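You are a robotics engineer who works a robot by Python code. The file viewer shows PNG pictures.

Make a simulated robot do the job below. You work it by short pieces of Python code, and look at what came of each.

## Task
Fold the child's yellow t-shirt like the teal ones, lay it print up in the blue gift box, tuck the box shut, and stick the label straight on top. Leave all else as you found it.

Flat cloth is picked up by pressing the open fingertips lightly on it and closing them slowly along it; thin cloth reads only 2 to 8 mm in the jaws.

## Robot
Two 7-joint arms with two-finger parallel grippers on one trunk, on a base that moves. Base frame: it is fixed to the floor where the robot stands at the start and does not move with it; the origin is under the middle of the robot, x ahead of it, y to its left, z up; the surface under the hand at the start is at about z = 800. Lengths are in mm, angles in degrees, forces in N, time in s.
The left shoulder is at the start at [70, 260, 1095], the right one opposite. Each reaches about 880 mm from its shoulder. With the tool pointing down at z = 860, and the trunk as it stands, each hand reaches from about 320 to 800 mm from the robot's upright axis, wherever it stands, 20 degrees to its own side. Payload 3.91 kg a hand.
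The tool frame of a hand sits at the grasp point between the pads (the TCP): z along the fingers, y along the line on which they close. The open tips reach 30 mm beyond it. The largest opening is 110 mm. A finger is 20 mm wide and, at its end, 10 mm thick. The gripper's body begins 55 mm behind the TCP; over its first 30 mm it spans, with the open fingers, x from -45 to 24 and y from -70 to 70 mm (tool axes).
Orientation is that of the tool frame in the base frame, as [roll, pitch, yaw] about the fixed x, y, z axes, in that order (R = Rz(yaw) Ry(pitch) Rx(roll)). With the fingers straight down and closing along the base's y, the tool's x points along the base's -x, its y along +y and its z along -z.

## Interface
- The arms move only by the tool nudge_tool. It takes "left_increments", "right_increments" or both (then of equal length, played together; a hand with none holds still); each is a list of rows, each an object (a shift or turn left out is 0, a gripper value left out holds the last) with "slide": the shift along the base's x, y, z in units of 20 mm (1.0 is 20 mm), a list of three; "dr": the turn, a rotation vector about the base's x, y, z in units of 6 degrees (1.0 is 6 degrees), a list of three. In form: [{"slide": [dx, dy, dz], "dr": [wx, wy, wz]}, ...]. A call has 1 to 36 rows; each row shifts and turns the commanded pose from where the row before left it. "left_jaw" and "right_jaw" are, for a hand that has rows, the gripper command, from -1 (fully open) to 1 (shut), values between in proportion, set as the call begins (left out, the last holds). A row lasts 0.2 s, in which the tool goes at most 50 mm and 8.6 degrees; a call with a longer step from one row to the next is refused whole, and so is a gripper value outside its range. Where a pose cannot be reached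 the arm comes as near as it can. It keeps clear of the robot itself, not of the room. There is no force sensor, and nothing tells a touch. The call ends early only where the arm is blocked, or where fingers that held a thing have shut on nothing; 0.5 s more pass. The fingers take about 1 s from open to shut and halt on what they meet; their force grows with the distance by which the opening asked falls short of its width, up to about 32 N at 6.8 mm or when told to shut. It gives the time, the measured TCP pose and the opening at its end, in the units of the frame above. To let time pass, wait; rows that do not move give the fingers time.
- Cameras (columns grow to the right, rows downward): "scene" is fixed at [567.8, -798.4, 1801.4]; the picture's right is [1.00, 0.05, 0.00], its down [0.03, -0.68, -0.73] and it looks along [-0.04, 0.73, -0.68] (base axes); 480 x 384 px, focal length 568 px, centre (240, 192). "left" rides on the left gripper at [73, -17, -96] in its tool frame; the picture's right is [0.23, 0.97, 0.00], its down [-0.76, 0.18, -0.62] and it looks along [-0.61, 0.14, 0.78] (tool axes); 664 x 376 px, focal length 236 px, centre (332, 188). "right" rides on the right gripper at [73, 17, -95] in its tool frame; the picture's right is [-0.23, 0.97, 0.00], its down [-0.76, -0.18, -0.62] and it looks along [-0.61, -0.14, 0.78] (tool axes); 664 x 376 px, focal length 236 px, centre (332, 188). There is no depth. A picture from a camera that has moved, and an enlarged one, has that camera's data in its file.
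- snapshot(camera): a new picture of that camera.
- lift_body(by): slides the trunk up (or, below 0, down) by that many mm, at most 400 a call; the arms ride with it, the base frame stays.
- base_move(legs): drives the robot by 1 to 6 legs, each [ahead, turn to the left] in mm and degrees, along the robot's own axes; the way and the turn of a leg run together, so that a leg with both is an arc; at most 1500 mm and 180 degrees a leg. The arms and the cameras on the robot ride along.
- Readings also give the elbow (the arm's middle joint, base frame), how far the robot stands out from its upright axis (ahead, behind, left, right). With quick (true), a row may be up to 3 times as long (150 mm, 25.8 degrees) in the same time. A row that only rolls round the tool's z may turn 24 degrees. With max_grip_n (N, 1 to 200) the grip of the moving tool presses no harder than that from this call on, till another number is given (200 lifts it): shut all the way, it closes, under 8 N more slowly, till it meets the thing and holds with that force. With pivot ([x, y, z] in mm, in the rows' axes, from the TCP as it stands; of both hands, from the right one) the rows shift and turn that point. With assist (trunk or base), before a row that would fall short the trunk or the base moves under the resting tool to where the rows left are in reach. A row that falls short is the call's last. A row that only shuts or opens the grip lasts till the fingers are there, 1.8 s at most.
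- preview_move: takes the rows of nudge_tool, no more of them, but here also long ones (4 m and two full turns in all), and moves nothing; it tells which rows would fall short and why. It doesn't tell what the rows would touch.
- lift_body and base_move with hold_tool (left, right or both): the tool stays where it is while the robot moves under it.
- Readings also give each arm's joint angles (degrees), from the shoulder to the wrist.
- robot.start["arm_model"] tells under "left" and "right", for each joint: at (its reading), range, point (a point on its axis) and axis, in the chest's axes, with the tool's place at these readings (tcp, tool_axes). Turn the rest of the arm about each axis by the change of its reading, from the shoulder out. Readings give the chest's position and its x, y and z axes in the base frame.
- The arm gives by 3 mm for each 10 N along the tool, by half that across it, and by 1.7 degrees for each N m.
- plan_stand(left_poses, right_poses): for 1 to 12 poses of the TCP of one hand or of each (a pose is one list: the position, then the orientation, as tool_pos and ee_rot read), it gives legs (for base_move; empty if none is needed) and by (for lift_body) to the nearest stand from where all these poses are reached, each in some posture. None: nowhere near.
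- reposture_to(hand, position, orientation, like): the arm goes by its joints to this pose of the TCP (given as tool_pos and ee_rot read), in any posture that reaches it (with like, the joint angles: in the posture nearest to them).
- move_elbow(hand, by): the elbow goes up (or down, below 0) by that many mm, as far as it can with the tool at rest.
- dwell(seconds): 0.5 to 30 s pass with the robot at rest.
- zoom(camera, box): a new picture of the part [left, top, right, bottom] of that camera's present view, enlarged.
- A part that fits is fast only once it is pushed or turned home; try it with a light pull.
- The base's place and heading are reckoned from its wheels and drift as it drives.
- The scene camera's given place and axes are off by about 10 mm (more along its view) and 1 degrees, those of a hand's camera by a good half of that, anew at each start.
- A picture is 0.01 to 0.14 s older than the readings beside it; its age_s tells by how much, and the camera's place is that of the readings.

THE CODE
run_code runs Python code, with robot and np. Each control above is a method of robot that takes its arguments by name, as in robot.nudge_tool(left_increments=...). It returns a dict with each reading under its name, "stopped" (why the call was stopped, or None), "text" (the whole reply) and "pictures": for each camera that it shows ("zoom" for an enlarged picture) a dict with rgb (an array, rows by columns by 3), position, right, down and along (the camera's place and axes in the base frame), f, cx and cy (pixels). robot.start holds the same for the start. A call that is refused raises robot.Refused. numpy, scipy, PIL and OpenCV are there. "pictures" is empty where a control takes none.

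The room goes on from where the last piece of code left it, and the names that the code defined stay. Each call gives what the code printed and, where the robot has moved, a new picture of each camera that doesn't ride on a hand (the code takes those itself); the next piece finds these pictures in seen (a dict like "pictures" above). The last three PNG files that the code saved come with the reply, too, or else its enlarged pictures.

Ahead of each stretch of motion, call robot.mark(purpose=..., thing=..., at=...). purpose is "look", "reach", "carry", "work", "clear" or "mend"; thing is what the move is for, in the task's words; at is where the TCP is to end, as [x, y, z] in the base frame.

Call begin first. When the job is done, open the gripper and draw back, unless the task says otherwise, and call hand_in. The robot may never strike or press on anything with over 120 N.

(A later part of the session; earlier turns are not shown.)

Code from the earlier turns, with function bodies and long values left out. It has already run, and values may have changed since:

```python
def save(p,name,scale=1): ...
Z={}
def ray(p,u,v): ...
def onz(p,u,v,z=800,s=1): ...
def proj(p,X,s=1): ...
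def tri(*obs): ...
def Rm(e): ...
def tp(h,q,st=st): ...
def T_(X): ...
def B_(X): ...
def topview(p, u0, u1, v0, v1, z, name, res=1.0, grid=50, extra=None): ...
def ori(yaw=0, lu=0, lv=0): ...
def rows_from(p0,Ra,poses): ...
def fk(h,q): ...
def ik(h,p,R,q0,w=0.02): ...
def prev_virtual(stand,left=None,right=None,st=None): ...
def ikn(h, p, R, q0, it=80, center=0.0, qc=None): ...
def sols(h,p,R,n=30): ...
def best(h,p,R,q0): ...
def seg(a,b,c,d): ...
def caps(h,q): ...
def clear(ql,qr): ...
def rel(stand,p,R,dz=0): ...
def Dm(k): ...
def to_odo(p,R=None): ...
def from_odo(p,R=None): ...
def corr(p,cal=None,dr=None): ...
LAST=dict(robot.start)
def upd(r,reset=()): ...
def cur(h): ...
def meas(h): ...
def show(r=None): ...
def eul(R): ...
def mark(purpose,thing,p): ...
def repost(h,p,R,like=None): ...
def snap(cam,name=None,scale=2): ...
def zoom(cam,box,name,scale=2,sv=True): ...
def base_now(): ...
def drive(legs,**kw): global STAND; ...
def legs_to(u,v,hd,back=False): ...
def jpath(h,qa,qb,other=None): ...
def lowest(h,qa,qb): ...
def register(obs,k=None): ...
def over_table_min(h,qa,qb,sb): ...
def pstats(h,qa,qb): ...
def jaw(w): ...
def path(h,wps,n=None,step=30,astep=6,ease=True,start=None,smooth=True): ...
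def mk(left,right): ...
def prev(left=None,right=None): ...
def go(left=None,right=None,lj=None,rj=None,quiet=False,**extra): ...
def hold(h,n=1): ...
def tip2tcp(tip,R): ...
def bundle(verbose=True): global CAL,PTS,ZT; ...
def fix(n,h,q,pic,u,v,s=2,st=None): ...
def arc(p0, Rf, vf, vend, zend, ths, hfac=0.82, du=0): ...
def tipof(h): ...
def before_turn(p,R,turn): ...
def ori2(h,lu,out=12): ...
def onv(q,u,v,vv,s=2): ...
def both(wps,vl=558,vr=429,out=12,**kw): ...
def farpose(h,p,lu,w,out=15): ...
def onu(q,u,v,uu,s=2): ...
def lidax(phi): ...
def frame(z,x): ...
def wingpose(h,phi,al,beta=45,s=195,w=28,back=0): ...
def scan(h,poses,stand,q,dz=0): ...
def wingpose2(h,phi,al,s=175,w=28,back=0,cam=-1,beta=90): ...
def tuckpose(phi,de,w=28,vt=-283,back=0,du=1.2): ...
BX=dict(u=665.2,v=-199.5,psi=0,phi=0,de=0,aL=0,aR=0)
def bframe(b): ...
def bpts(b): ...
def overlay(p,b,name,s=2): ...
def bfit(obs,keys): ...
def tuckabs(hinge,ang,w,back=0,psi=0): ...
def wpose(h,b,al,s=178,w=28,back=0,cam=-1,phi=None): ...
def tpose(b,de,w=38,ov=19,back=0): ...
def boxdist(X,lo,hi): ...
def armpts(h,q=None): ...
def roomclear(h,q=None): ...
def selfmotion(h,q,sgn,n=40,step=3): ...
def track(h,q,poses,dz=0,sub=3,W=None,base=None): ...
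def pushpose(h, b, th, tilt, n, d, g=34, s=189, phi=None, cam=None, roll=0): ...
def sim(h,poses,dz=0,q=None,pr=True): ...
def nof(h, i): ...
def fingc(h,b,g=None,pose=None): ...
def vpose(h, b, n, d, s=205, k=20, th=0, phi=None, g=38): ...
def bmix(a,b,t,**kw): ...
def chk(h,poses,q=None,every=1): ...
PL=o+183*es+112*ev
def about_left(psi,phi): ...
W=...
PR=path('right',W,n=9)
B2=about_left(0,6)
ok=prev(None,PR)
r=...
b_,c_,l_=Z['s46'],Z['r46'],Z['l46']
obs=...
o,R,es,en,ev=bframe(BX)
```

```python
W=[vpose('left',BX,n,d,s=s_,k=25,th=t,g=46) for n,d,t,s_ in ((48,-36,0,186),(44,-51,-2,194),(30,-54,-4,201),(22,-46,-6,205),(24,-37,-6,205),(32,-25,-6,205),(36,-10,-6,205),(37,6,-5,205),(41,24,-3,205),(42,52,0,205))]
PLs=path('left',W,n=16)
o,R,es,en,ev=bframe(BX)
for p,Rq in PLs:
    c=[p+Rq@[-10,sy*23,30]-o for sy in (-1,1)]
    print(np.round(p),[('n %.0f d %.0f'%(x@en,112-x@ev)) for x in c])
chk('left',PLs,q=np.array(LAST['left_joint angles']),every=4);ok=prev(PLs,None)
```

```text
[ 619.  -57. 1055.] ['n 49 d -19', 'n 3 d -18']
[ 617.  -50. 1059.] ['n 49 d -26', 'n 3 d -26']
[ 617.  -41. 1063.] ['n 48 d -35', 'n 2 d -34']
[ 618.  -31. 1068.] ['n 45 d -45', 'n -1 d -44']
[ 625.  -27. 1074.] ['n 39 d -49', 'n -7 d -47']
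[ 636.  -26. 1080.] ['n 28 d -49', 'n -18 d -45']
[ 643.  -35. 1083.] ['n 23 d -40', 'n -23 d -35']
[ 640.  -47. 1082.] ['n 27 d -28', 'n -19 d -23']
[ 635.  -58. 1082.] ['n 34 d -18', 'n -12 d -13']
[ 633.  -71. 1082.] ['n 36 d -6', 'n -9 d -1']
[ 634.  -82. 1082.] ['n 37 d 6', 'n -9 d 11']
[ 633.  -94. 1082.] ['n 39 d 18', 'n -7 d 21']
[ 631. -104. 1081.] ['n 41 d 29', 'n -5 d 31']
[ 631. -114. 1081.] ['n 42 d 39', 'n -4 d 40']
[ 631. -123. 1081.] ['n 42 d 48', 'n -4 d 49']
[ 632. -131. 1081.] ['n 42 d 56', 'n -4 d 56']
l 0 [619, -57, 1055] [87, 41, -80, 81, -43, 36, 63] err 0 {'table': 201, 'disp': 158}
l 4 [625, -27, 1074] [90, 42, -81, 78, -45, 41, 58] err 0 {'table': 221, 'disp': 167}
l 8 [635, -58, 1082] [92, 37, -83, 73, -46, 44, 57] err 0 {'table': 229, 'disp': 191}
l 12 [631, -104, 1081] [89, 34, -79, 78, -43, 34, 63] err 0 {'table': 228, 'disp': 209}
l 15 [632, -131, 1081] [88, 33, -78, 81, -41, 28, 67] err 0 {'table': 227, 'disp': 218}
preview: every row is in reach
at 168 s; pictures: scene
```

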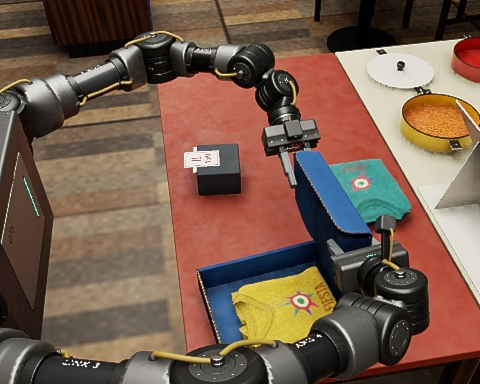

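```python
mark('work','box lid left wing',PLs[-1][0])
r=go(PLs,None,46,None)
zoom('scene',[260,135,400,310],'s47',3); snap('right','r47',2); snap('left','l47',2)
```

```text
time: 168.7
left_tool_pos: [628.4, 78.6, 1056.9]
left_ee_rot: [174.2, 64.7, 102.9]
left_finger_gap: 45.6
left_joint angles: [86.6, 41.7, -79.2, 82.4, -42.7, 35.5, 62.4]
left_elbow: [298.0, 354.0, 1151.0]
right_tool_pos: [713.4, -157.2, 1081.1]
right_ee_rot: [170.9, -64.5, 115.1]
right_finger_gap: 46.7
right_joint angles: [104.9, 27.5, -122.6, 67.7, 5.9, 55.7, -92.1]
right_elbow: [527.0, -518.0, 1237.0]
left joints allow a turn about the tool's z of: [270.0, -130.0]
trunk travel left (down, up): [-674.0, 266.0]
robot x, y, heading: [36.9, -201.4, 12.3]
stands out: [730.0, 280.0, 560.0, 500.0]
chest position: [39.1, -203.7, 1163.5]
chest axes: [[0.9769, 0.2136, -0.0004], [-0.2136, 0.9769, 0.0001], [0.0005, 0.0, 1.0]]
stopped in row 2 (right hand): the held thing left the tool; the commanded pose is now the measured one
STOPPED stopped in row 2 (right hand): the held thing left the tool; the commanded pose is now the measured one
left at [ 618.2  -53.1 1056.9] err [0. 0. 0.] ang 0.0 gap 45.6 q [87, 42, -79, 82, -43, 36, 62]
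right at [ 650.6 -301.7 1081.1] err [ 0.2  0.4 -0.3] ang 0.3 gap 46.7 q [105, 28, -123, 68, 6, 56, -92]
base [ -19.6 -199.6] -0.1 chest z 1163.5 t 168.7
at 169 s; pictures: scene, s47.png, r47.png, l47.png
```

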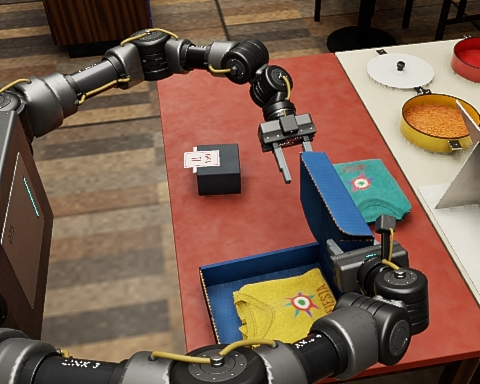

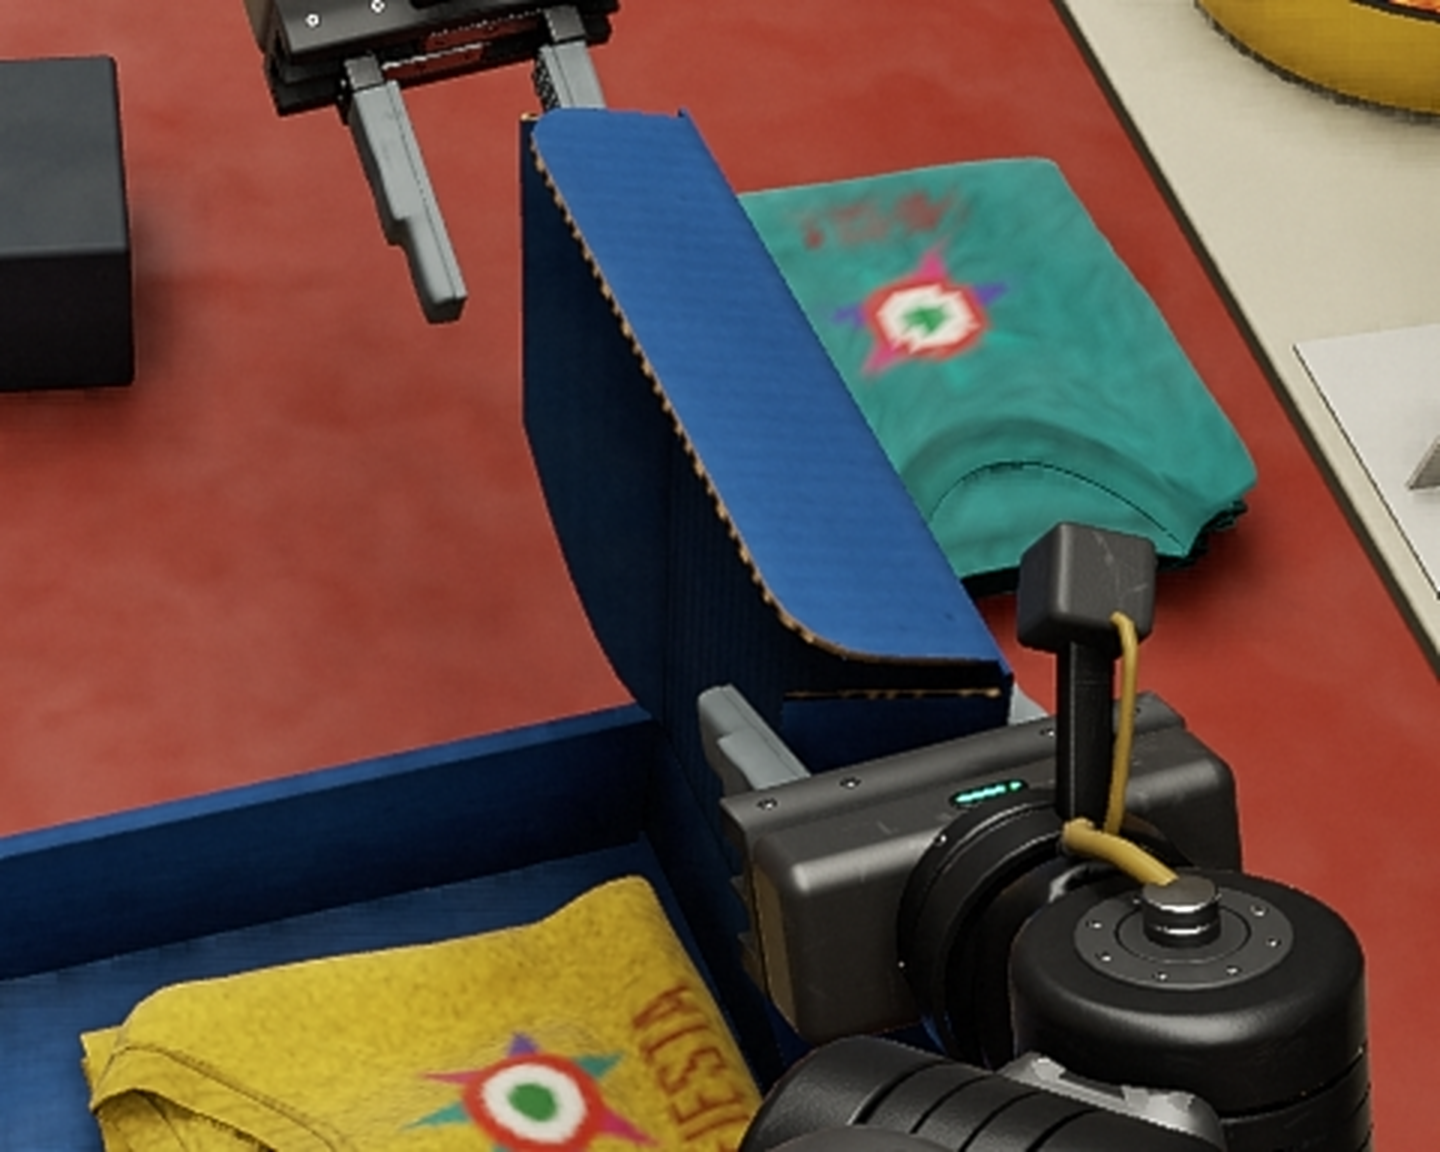

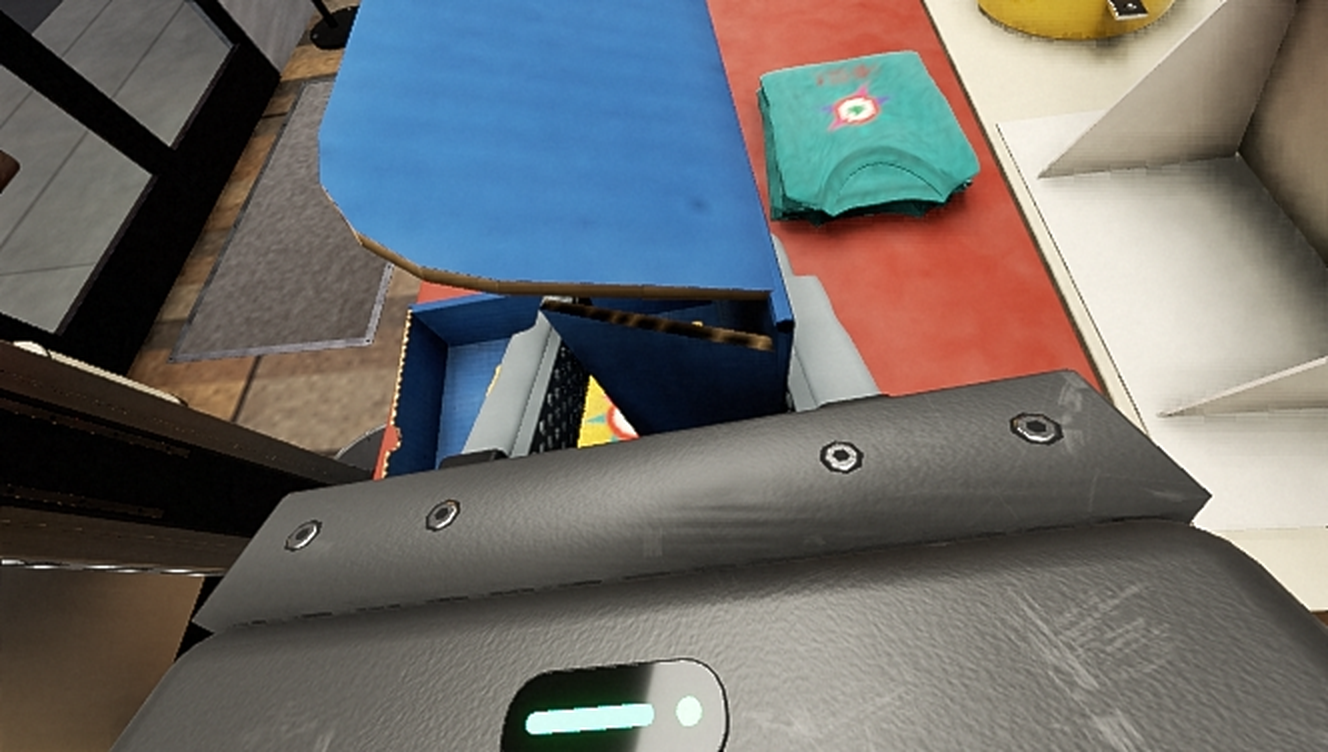

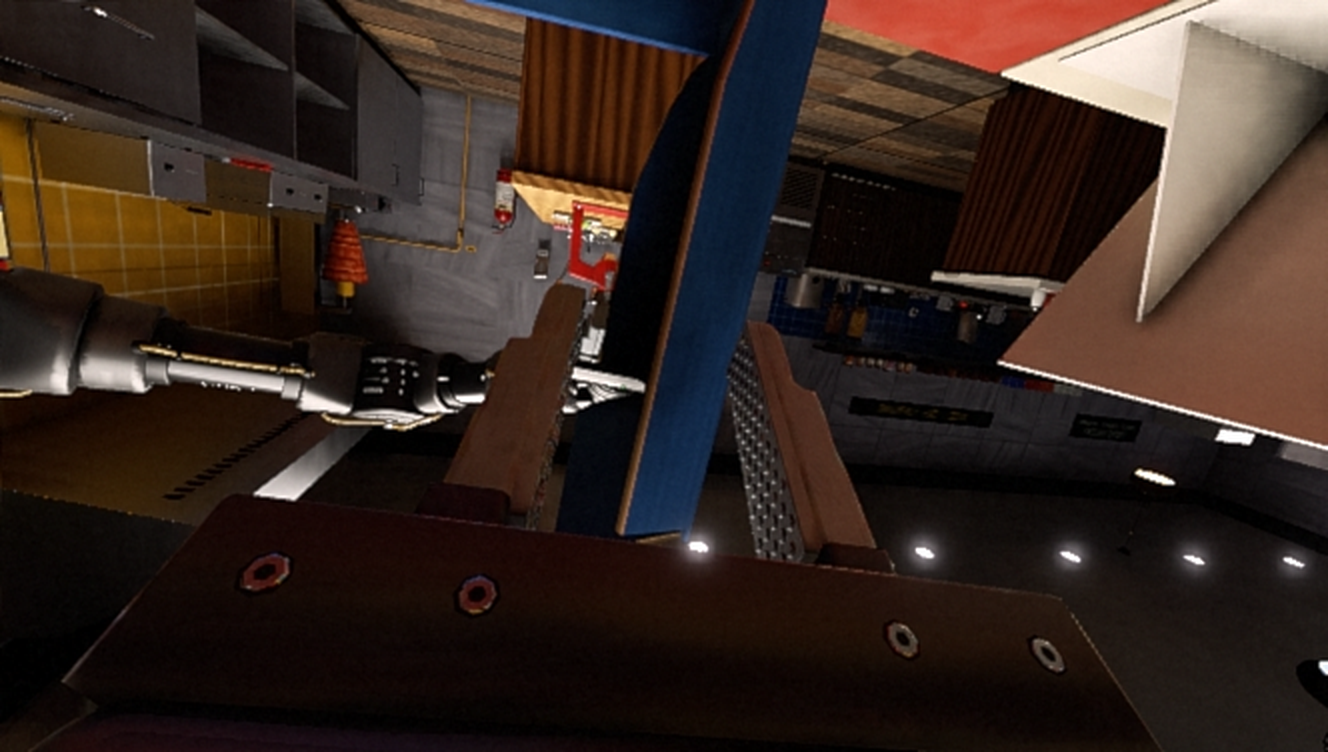

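```python
upd(r,('left','right'))
b_,c_,l_=Z['s47'],Z['r47'],Z['l47']
obs=[('lidL',b_,683,108,3),('lidR',b_,1012,677,3),('w7L',b_,522,117,3),('w6L',b_,524,425,3),('w7R',b_,785,694,3),('w8R',b_,999,692,3),(('ftL','btL'),b_,630,705,3),(('ftL','btL'),b_,0,840,3),
('ftL',c_,409,306,2),('w7R',c_,541,303,2),('w8R',c_,771,343,2),(('hR','lidR'),c_,787,400,2),(('w6R','w7R'),c_,635,420,2),(('ftL','ftR'),c_,394,420,2),('lidR',c_,787,322,2),
(('hL','lidL'),l_,695,520,2),(('hL','lidL'),l_,795,110,2),(('w6L','w7L'),l_,668,310,2),('w7L',l_,620,533,2)]
bfit(obs,['u','v','psi','phi','aL','aR'])
overlay(Z['s47'],BX,'ov1',2);overlay(Z['l47'],BX,'ov3',2)
fingc('left',BX);fingc('right',BX)
o,R,es,en,ev=bframe(BX);print('right tool y in lid frame',np.round(np.degrees(meas('right')[1][:,1]@np.c_[es,en,ev]),1))
```

```text
{'u': 678.9, 'v': -220.0, 'psi': 4.5, 'phi': 3.3, 'de': 71.8, 'aL': 42.9, 'aR': 128.0} res [ 1.7  0.3 -1.1 -1.4 -1.3  1.4 -1.5 -7.6 -0.5 -1.1  1.9  0.3 -0.7 -2.9  1.1  2.4  2.   1.3  1.6  3.8 -1.4 -0.9  1.6 -0.6  2.2 -0.  -2.6  1.  -1.1
 -1.9]
left y 1 x 1 t 0 s 171.7 n 13.2 d -36.8 z 1036
left y 1 x 1 t 10 s 171.5 n 3.2 d -37.0 z 1037
left y 1 x -1 t 0 s 189.7 n 12.7 d -28.2 z 1054
left y 1 x -1 t 10 s 189.6 n 2.7 d -28.5 z 1055
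left y -1 x 1 t 0 s 172.3 n 58.8 d -35.8 z 1034
left y -1 x 1 t 10 s 172.5 n 68.8 d -35.5 z 1034
left y -1 x -1 t 0 s 190.4 n 58.3 d -27.2 z 1052
left y -1 x -1 t 10 s 190.6 n 68.3 d -27.0 z 1052
right y 1 x 1 t 0 s 213.7 n -1.4 d 64.2 z 1079
right y 1 x 1 t 10 s 213.8 n -11.4 d 64.2 z 1080
right y 1 x -1 t 0 s 195.7 n -1.6 d 55.7 z 1061
right y 1 x -1 t 10 s 195.7 n -11.6 d 55.7 z 1062
right y -1 x 1 t 0 s 213.3 n 45.3 d 64.2 z 1076
right y -1 x 1 t 10 s 213.2 n 55.3 d 64.2 z 1075
right y -1 x -1 t 0 s 195.2 n 45.1 d 55.7 z 1058
right y -1 x -1 t 10 s 195.1 n 55.1 d 55.7 z 1057
right tool y in lid frame [  0.6 -57.3  -0. ]
at 169 s; pictures: ov1.png, ov3.png
```

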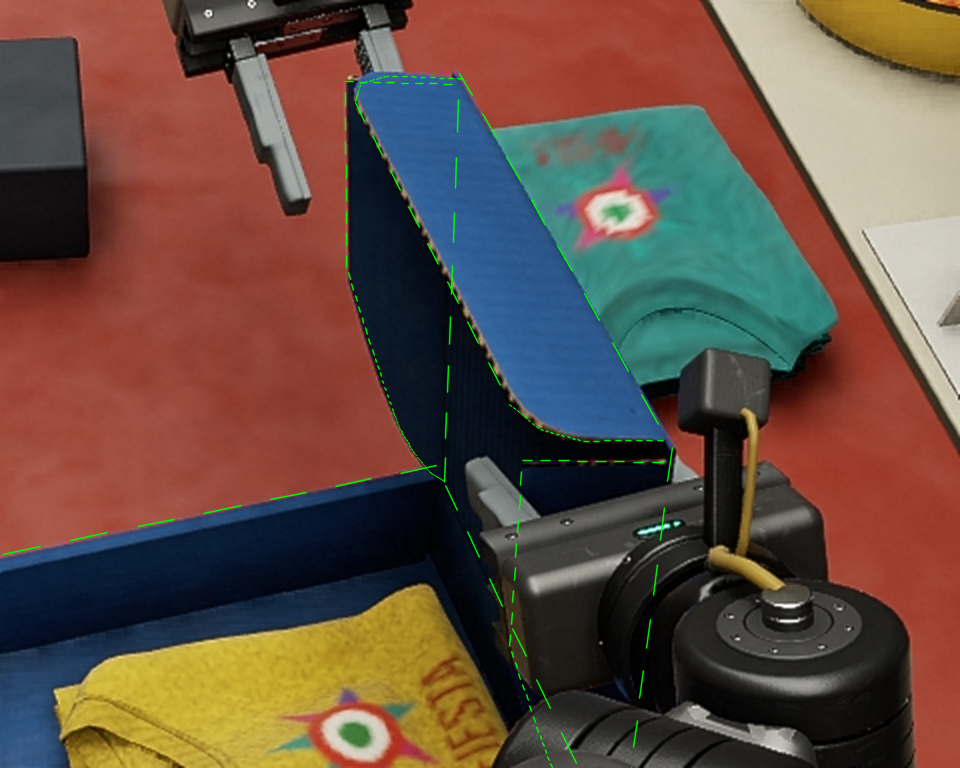

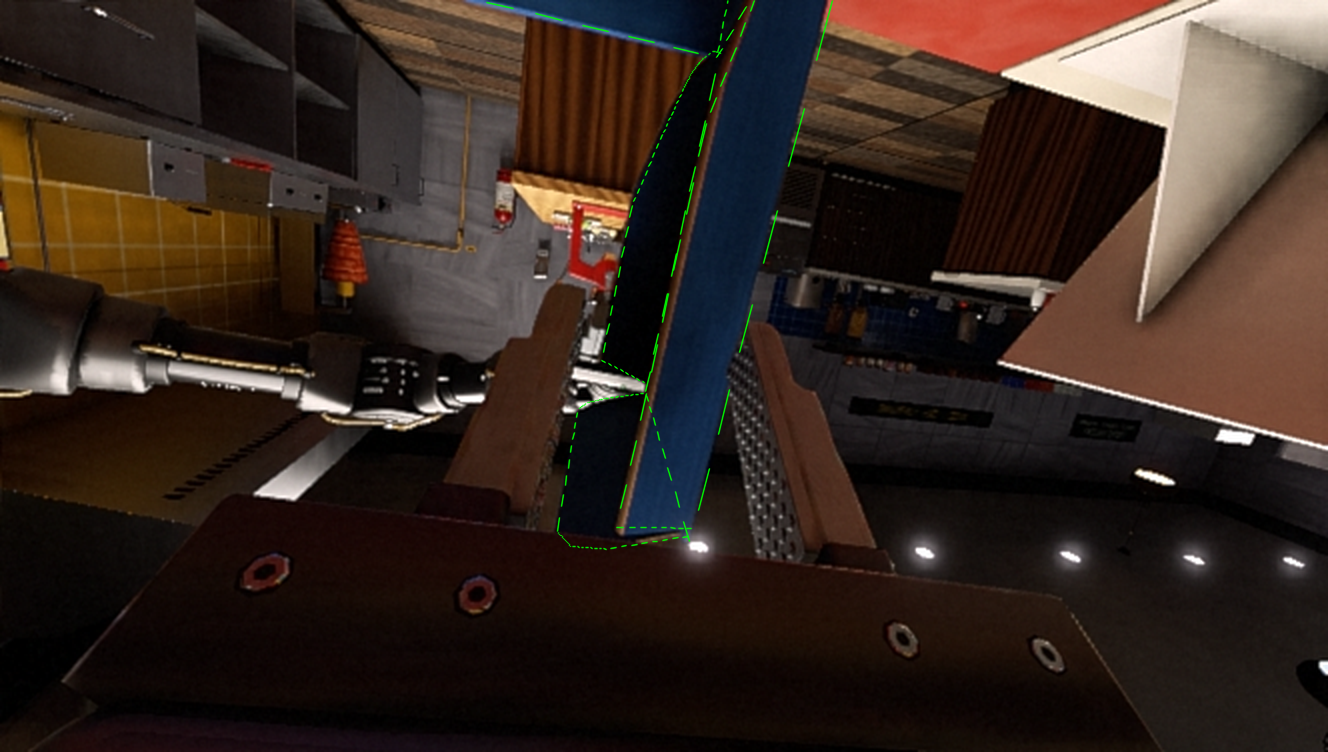

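```python
W=[vpose('left',BX,n,d,s=s_,k=25,th=t,g=46) for n,d,t,s_ in ((50,-49,-1,191),(30,-54,-4,201),(21,-46,-6,205),(23,-37,-6,205),(31,-25,-6,205),(35,-10,-6,205),(36,6,-5,205),(41,24,-3,205),(43,54,0,205))]
PLs=path('left',W,n=15)
o,R,es,en,ev=bframe(BX)
for p,Rq in PLs:
    c=[p+Rq@[-10,sy*23,30]-o for sy in (-1,1)]
    print([('n %.0f d %.0f'%(x@en,112-x@ev)) for x in c],end=' ')
print()
if prev(PLs,None):
    mark('work','box lid left wing',PLs[-1][0])
    r=go(PLs,None)
    zoom('scene',[260,135,400,310],'s48',3); snap('right','r48',2); snap('left','l48',2)
```

```text
['n 56 d -36', 'n 10 d -36'] ['n 52 d -43', 'n 6 d -42'] ['n 46 d -47', 'n 1 d -45'] ['n 37 d -49', 'n -9 d -47'] ['n 27 d -49', 'n -19 d -45'] ['n 22 d -40', 'n -24 d -35'] ['n 26 d -28', 'n -19 d -23'] ['n 33 d -17', 'n -13 d -12'] ['n 35 d -5', 'n -10 d -0'] ['n 36 d 8', 'n -10 d 12'] ['n 39 d 19', 'n -7 d 22'] ['n 41 d 30', 'n -5 d 32'] ['n 42 d 40', 'n -4 d 42'] ['n 43 d 50', 'n -3 d 50'] ['n 43 d 58', 'n -3 d 58'] 
preview: every row is in reach
time: 170.0
left_tool_pos: [637.9, 101.3, 1071.8]
left_ee_rot: [172.2, 64.4, 97.7]
left_finger_gap: 45.6
left_joint angles: [90.9, 39.8, -82.9, 73.8, -46.1, 44.4, 56.1]
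left_elbow: [308.0, 345.0, 1172.0]
right_tool_pos: [713.0, -156.7, 1081.3]
right_ee_rot: [170.8, -64.5, 115.1]
right_finger_gap: 46.9
right_joint angles: [105.0, 27.5, -122.6, 67.8, 5.9, 55.5, -92.1]
right_elbow: [527.0, -518.0, 1237.0]
left joints allow a turn about the tool's z of: [270.0, -130.0]
trunk travel left (down, up): [-674.0, 266.0]
robot x, y, heading: [36.9, -201.4, 12.3]
stands out: [730.0, 280.0, 550.0, 500.0]
chest position: [39.0, -203.4, 1163.5]
chest axes: [[0.9769, 0.2136, -0.0003], [-0.2136, 0.9769, -0.0001], [0.0003, 0.0002, 1.0]]
stopped in row 4 (right hand): the held thing left the tool; the commanded pose is now the measured one
STOPPED stopped in row 4 (right hand): the held thing left the tool; the commanded pose is now the measured one
left at [ 632.4  -33.  1071.8] err [0. 0. 0.] ang 0.0 gap 45.6 q [91, 40, -83, 74, -46, 44, 56]
right at [ 650.3 -301.1 1081.3] err [-0.3  0.6  0.2] ang 0.1 gap 46.9 q [105, 28, -123, 68, 6, 56, -92]
base [ -19.6 -199.6] -0.1 chest z 1163.5 t 170.0
at 170 s; pictures: scene, s48.png, r48.png, l48.png
```

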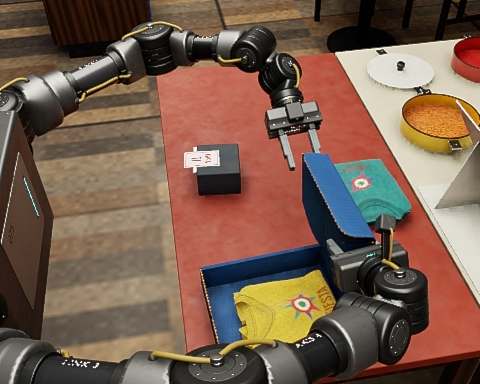

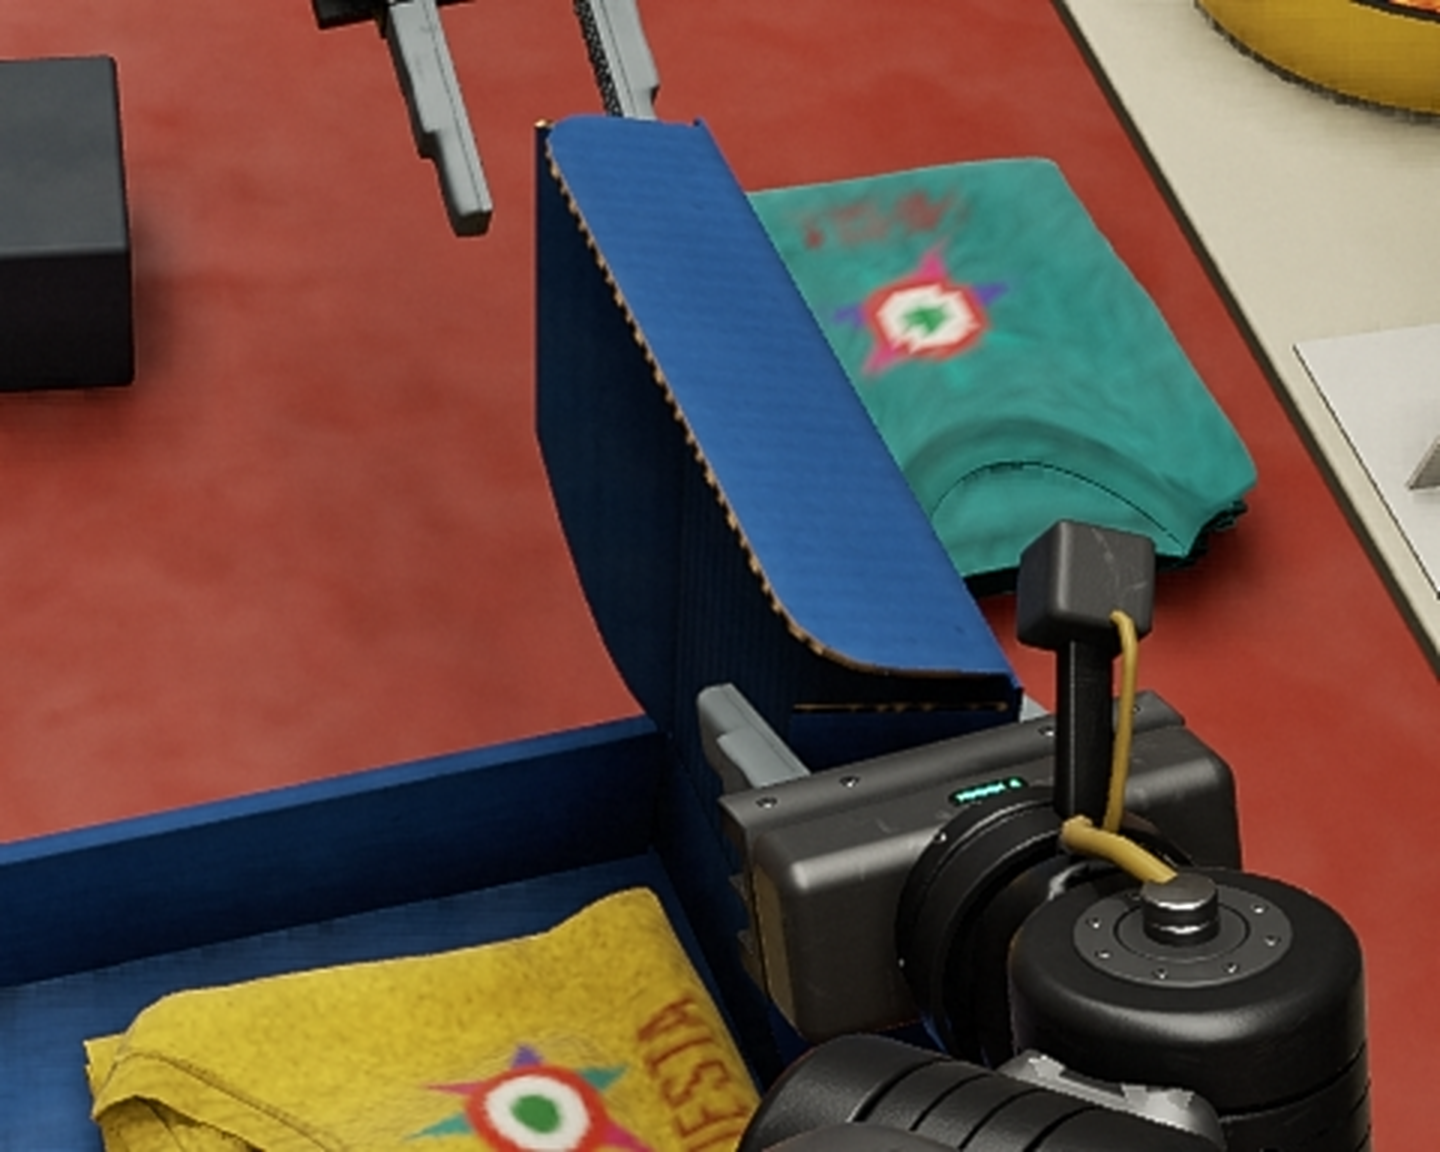

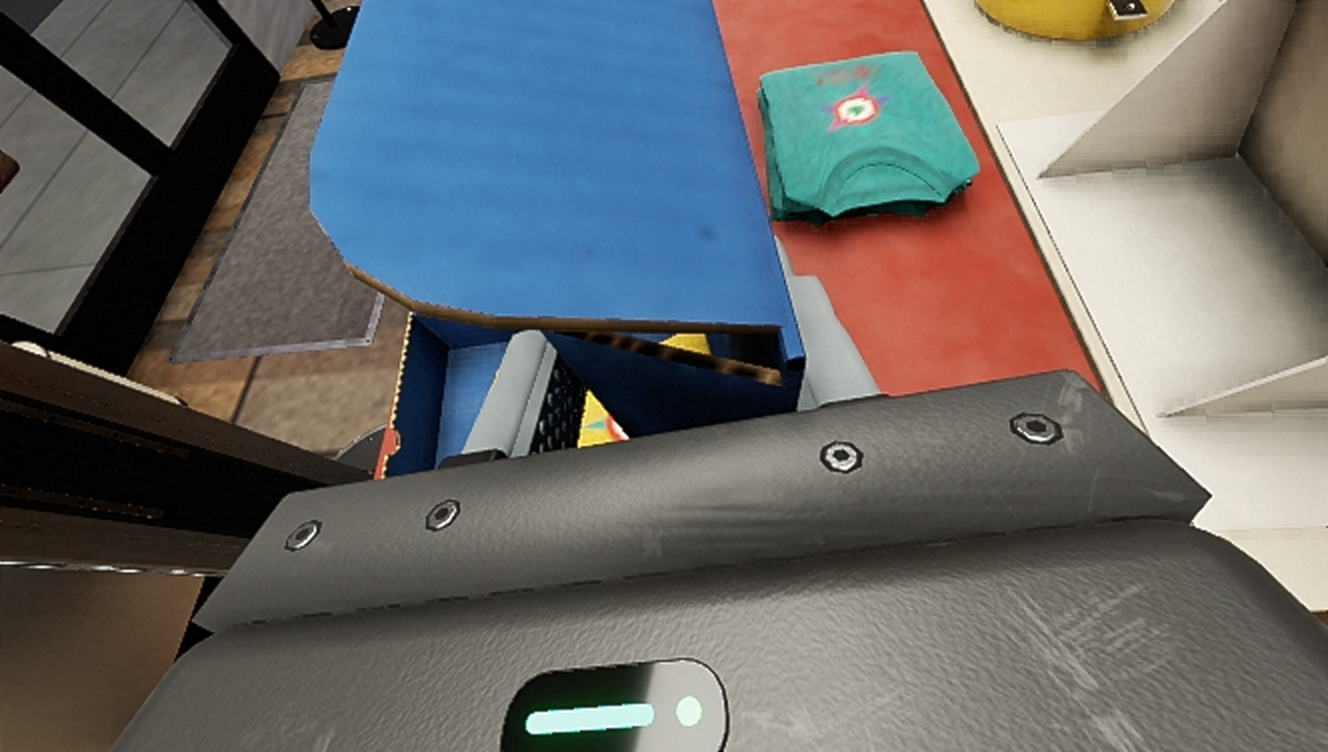

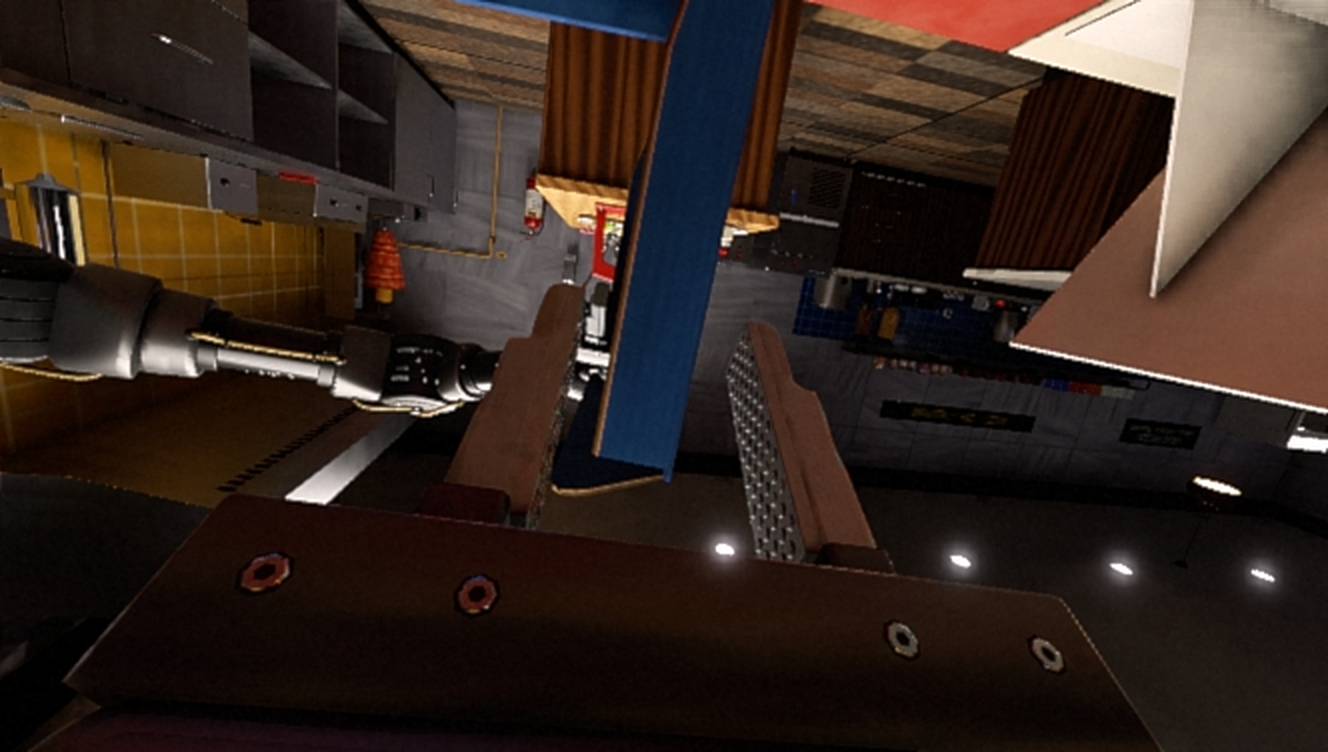

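```python
upd(r,('left','right'))
b_,c_,l_=Z['s48'],Z['r48'],Z['l48']
obs=[('lidL',b_,698,119,3),('lidR',b_,1021,690,3),('w7L',b_,535,123,3),('w6L',b_,537,433,3),('w7R',b_,794,708,3),('w8R',b_,1008,706,3),(('ftL','btL'),b_,640,715,3),(('ftL','btL'),b_,0,846,3),
('ftL',c_,410,311,2),('w8R',c_,781,378,2),(('w6R','w7R'),c_,625,420,2),(('ftL','ftR'),c_,395,420,2),('lidR',c_,797,362,2),
(('hL','lidL'),l_,675,460,2),(('hL','lidL'),l_,752,110,2),(('w6L','w7L'),l_,620,290,2),('w7L',l_,596,453,2),('lidL',l_,668,480,2)]
bfit(obs,['u','v','psi','phi','aL','aR'])
fingc('left',BX);fingc('right',BX)
o,R,es,en,ev=bframe(BX);print('right tool y in lid frame',np.round(np.degrees(meas('right')[1][:,1]@np.c_[es,en,ev]),1))
overlay(Z['l48'],BX,'ov3',2)
```

```text
{'u': 680.7, 'v': -225.2, 'psi': 4.1, 'phi': 3.4, 'de': 71.8, 'aL': 42.5, 'aR': 127.7} res [ 1.   0.1 -0.9 -0.8 -1.3  2.2 -1.6 -7.4 -0.6 -1.   2.   0.6 -0.6 -2.   1.6  0.9  1.9  4.  -0.5  1.2 -0.1  2.2  0.3 -0.9 -0.  -1.7 -1.8  0.7  0.6]
left y 1 x 1 t 0 s 186.1 n 0.1 d -59.6 z 1051
left y 1 x 1 t 10 s 186.1 n -9.9 d -59.3 z 1052
left y 1 x -1 t 0 s 204.2 n 0.4 d -51.1 z 1069
left y 1 x -1 t 10 s 204.2 n -9.6 d -50.8 z 1070
left y -1 x 1 t 0 s 186.2 n 45.7 d -61.0 z 1049
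left y -1 x 1 t 10 s 186.2 n 55.7 d -61.3 z 1048
left y -1 x -1 t 0 s 204.2 n 46.0 d -52.4 z 1067
left y -1 x -1 t 10 s 204.3 n 56.0 d -52.7 z 1066
right y 1 x 1 t 0 s 214.0 n -0.5 d 70.0 z 1079
right y 1 x 1 t 10 s 214.1 n -10.5 d 70.0 z 1080
right y 1 x -1 t 0 s 195.9 n -0.7 d 61.4 z 1061
right y 1 x -1 t 10 s 196.0 n -10.7 d 61.5 z 1062
right y -1 x 1 t 0 s 213.6 n 46.4 d 69.7 z 1076
right y -1 x 1 t 10 s 213.5 n 56.4 d 69.7 z 1075
right y -1 x -1 t 0 s 195.5 n 46.2 d 61.2 z 1058
right y -1 x -1 t 10 s 195.4 n 56.2 d 61.1 z 1057
right tool y in lid frame [  0.5 -57.3   0.3]
at 170 s; pictures: ov3.png
```

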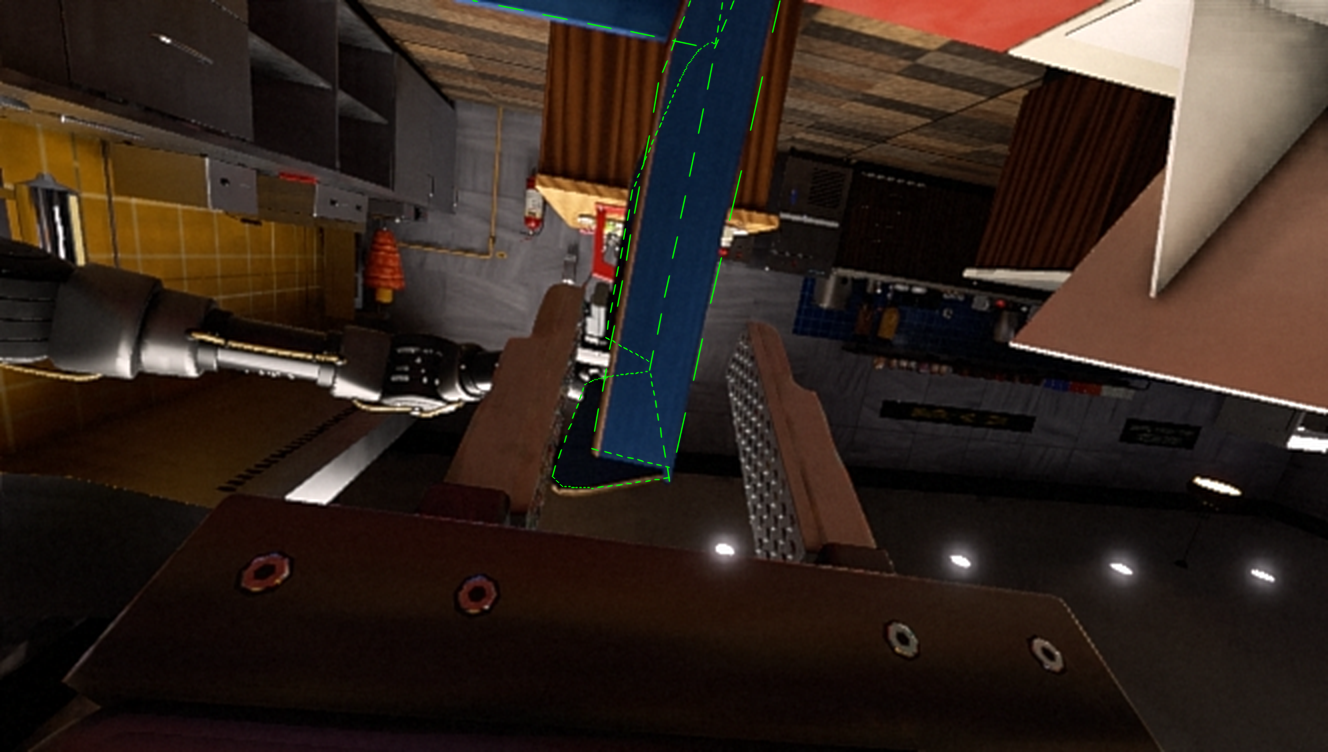

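```python
mark('work','box lid right wing',cur('right')[0])
r=go(None,hold('right',1),None,0,max_grip_n=16)
zoom('scene',[260,135,400,310],'s49',3); snap('right','r49',2); snap('left','l49',2)
```

```text
left at [ 632.3  -33.1 1071.8] err [-0.  -0.1  0. ] ang 0.0 gap 45.6 q [91, 40, -83, 74, -46, 44, 56]
right at [ 650.8 -301.1 1080.9] err [ 0.5 -0.  -0.4] ang 0.3 gap 45.6 q [105, 28, -122, 68, 6, 56, -92]
base [ -19.6 -199.6] -0.1 chest z 1163.5 t 170.4
at 170 s; pictures: scene, s49.png, r49.png, l49.png
```

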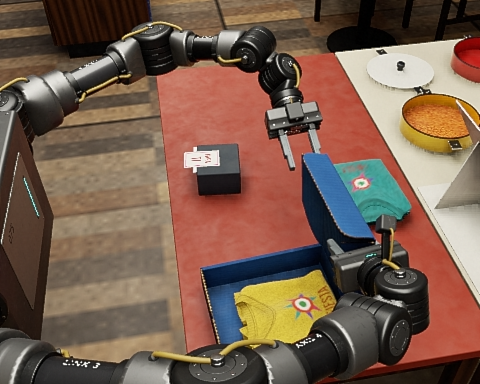

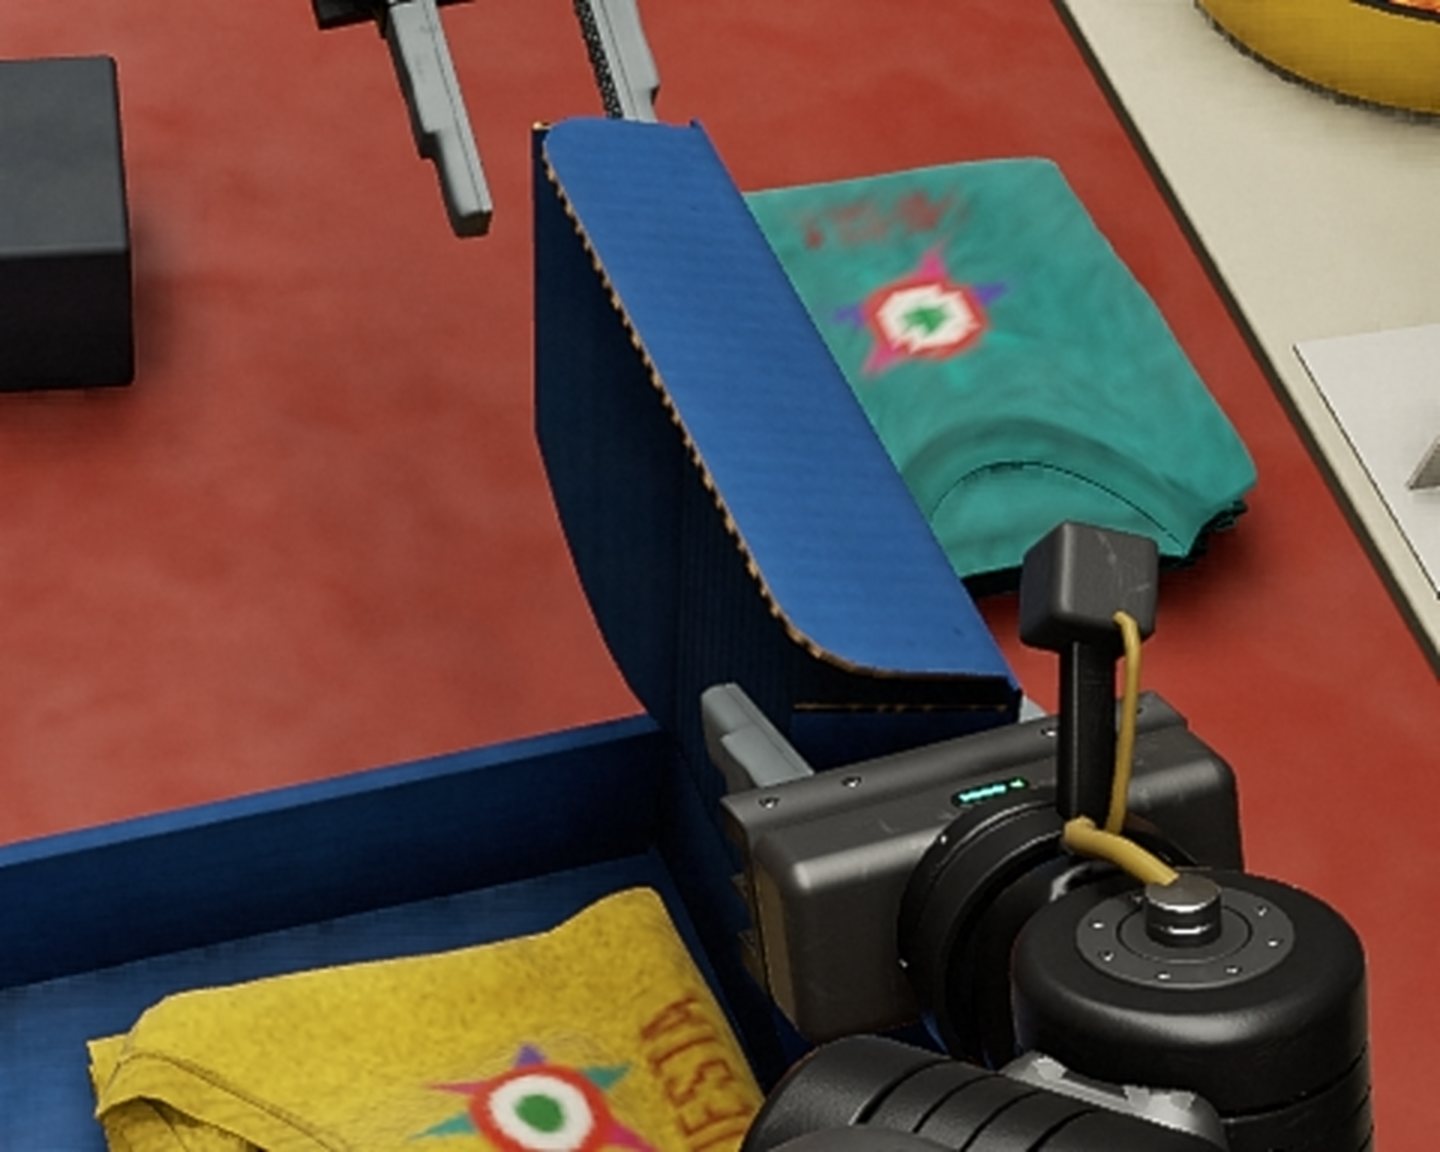

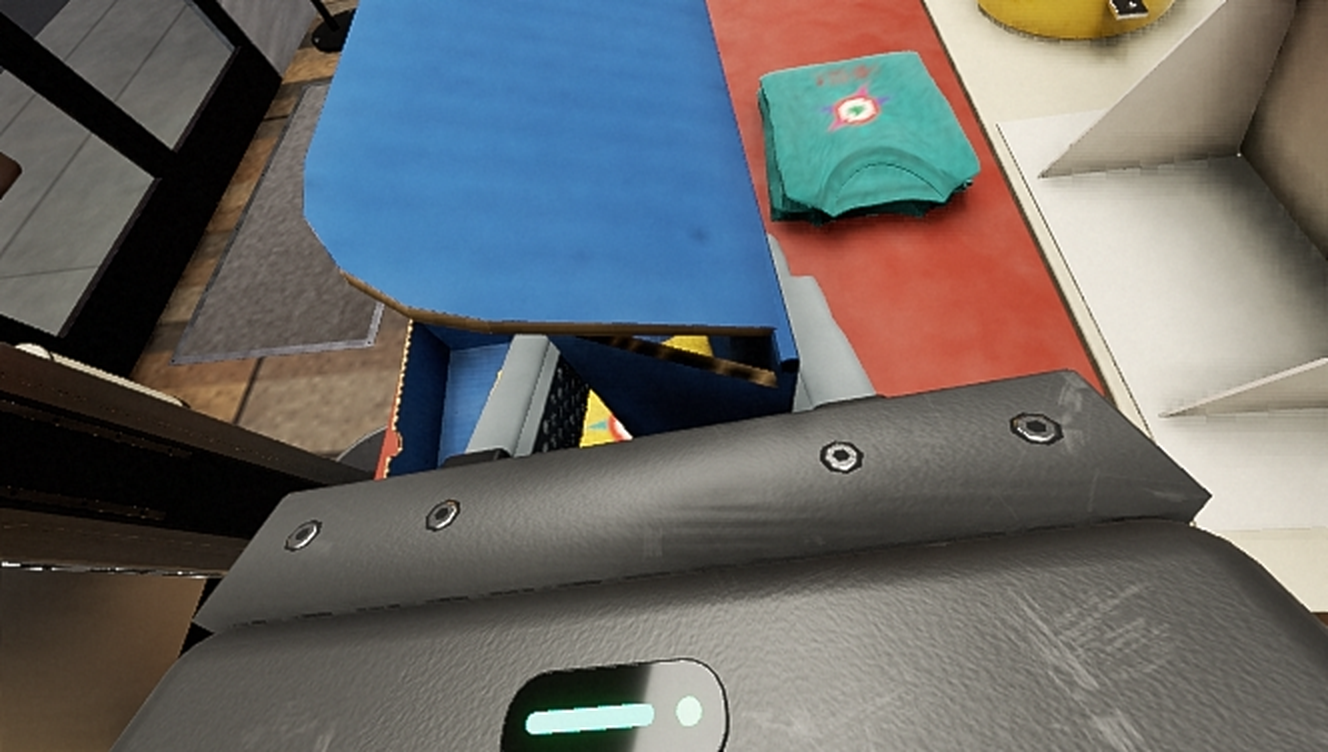

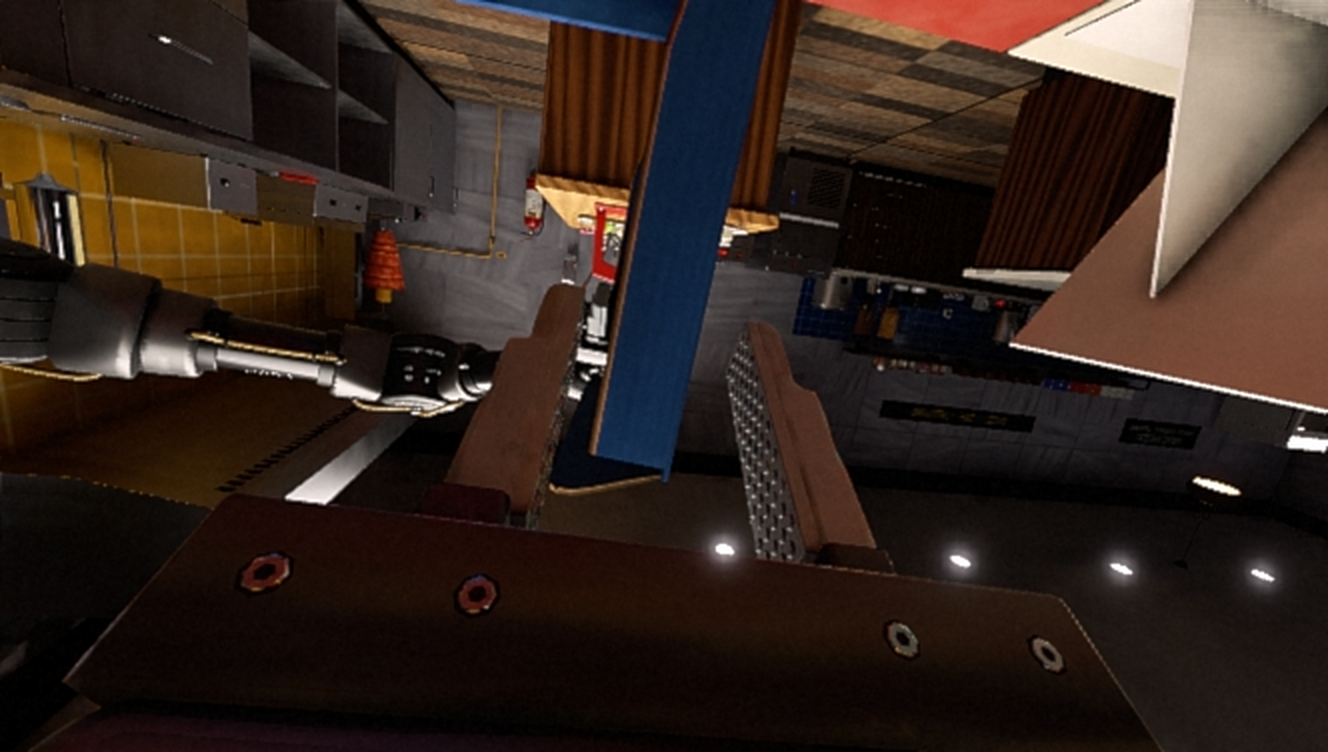

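```python
W=[vpose('left',BX,n,d,s=s_,k=25,th=t,g=46) for n,d,t,s_ in ((32,-55,-4,201),(22,-50,-6,205))]
PLs=path('left',W,n=3)
mark('reach','box lid left wing',PLs[-1][0])
r=go(PLs,None)
zoom('scene',[260,135,400,310],'s50',3); snap('right','r50',2); snap('left','l50',2)
overlay(Z['l50'],BX,'l50',2)
```

```text
left at [ 658.3  -39.5 1082.9] err [ 0.1  0.2 -0.1] ang 0.3 gap 45.6 q [96, 32, -90, 59, -48, 56, 50]
right at [ 650.6 -300.9 1080.9] err [ 0.3  0.3 -0.4] ang 0.3 gap 45.2 q [105, 28, -122, 68, 6, 56, -92]
base [ -19.6 -199.6] -0.1 chest z 1163.5 t 171.6
at 172 s; pictures: scene, s50.png, r50.png, l50.png
```

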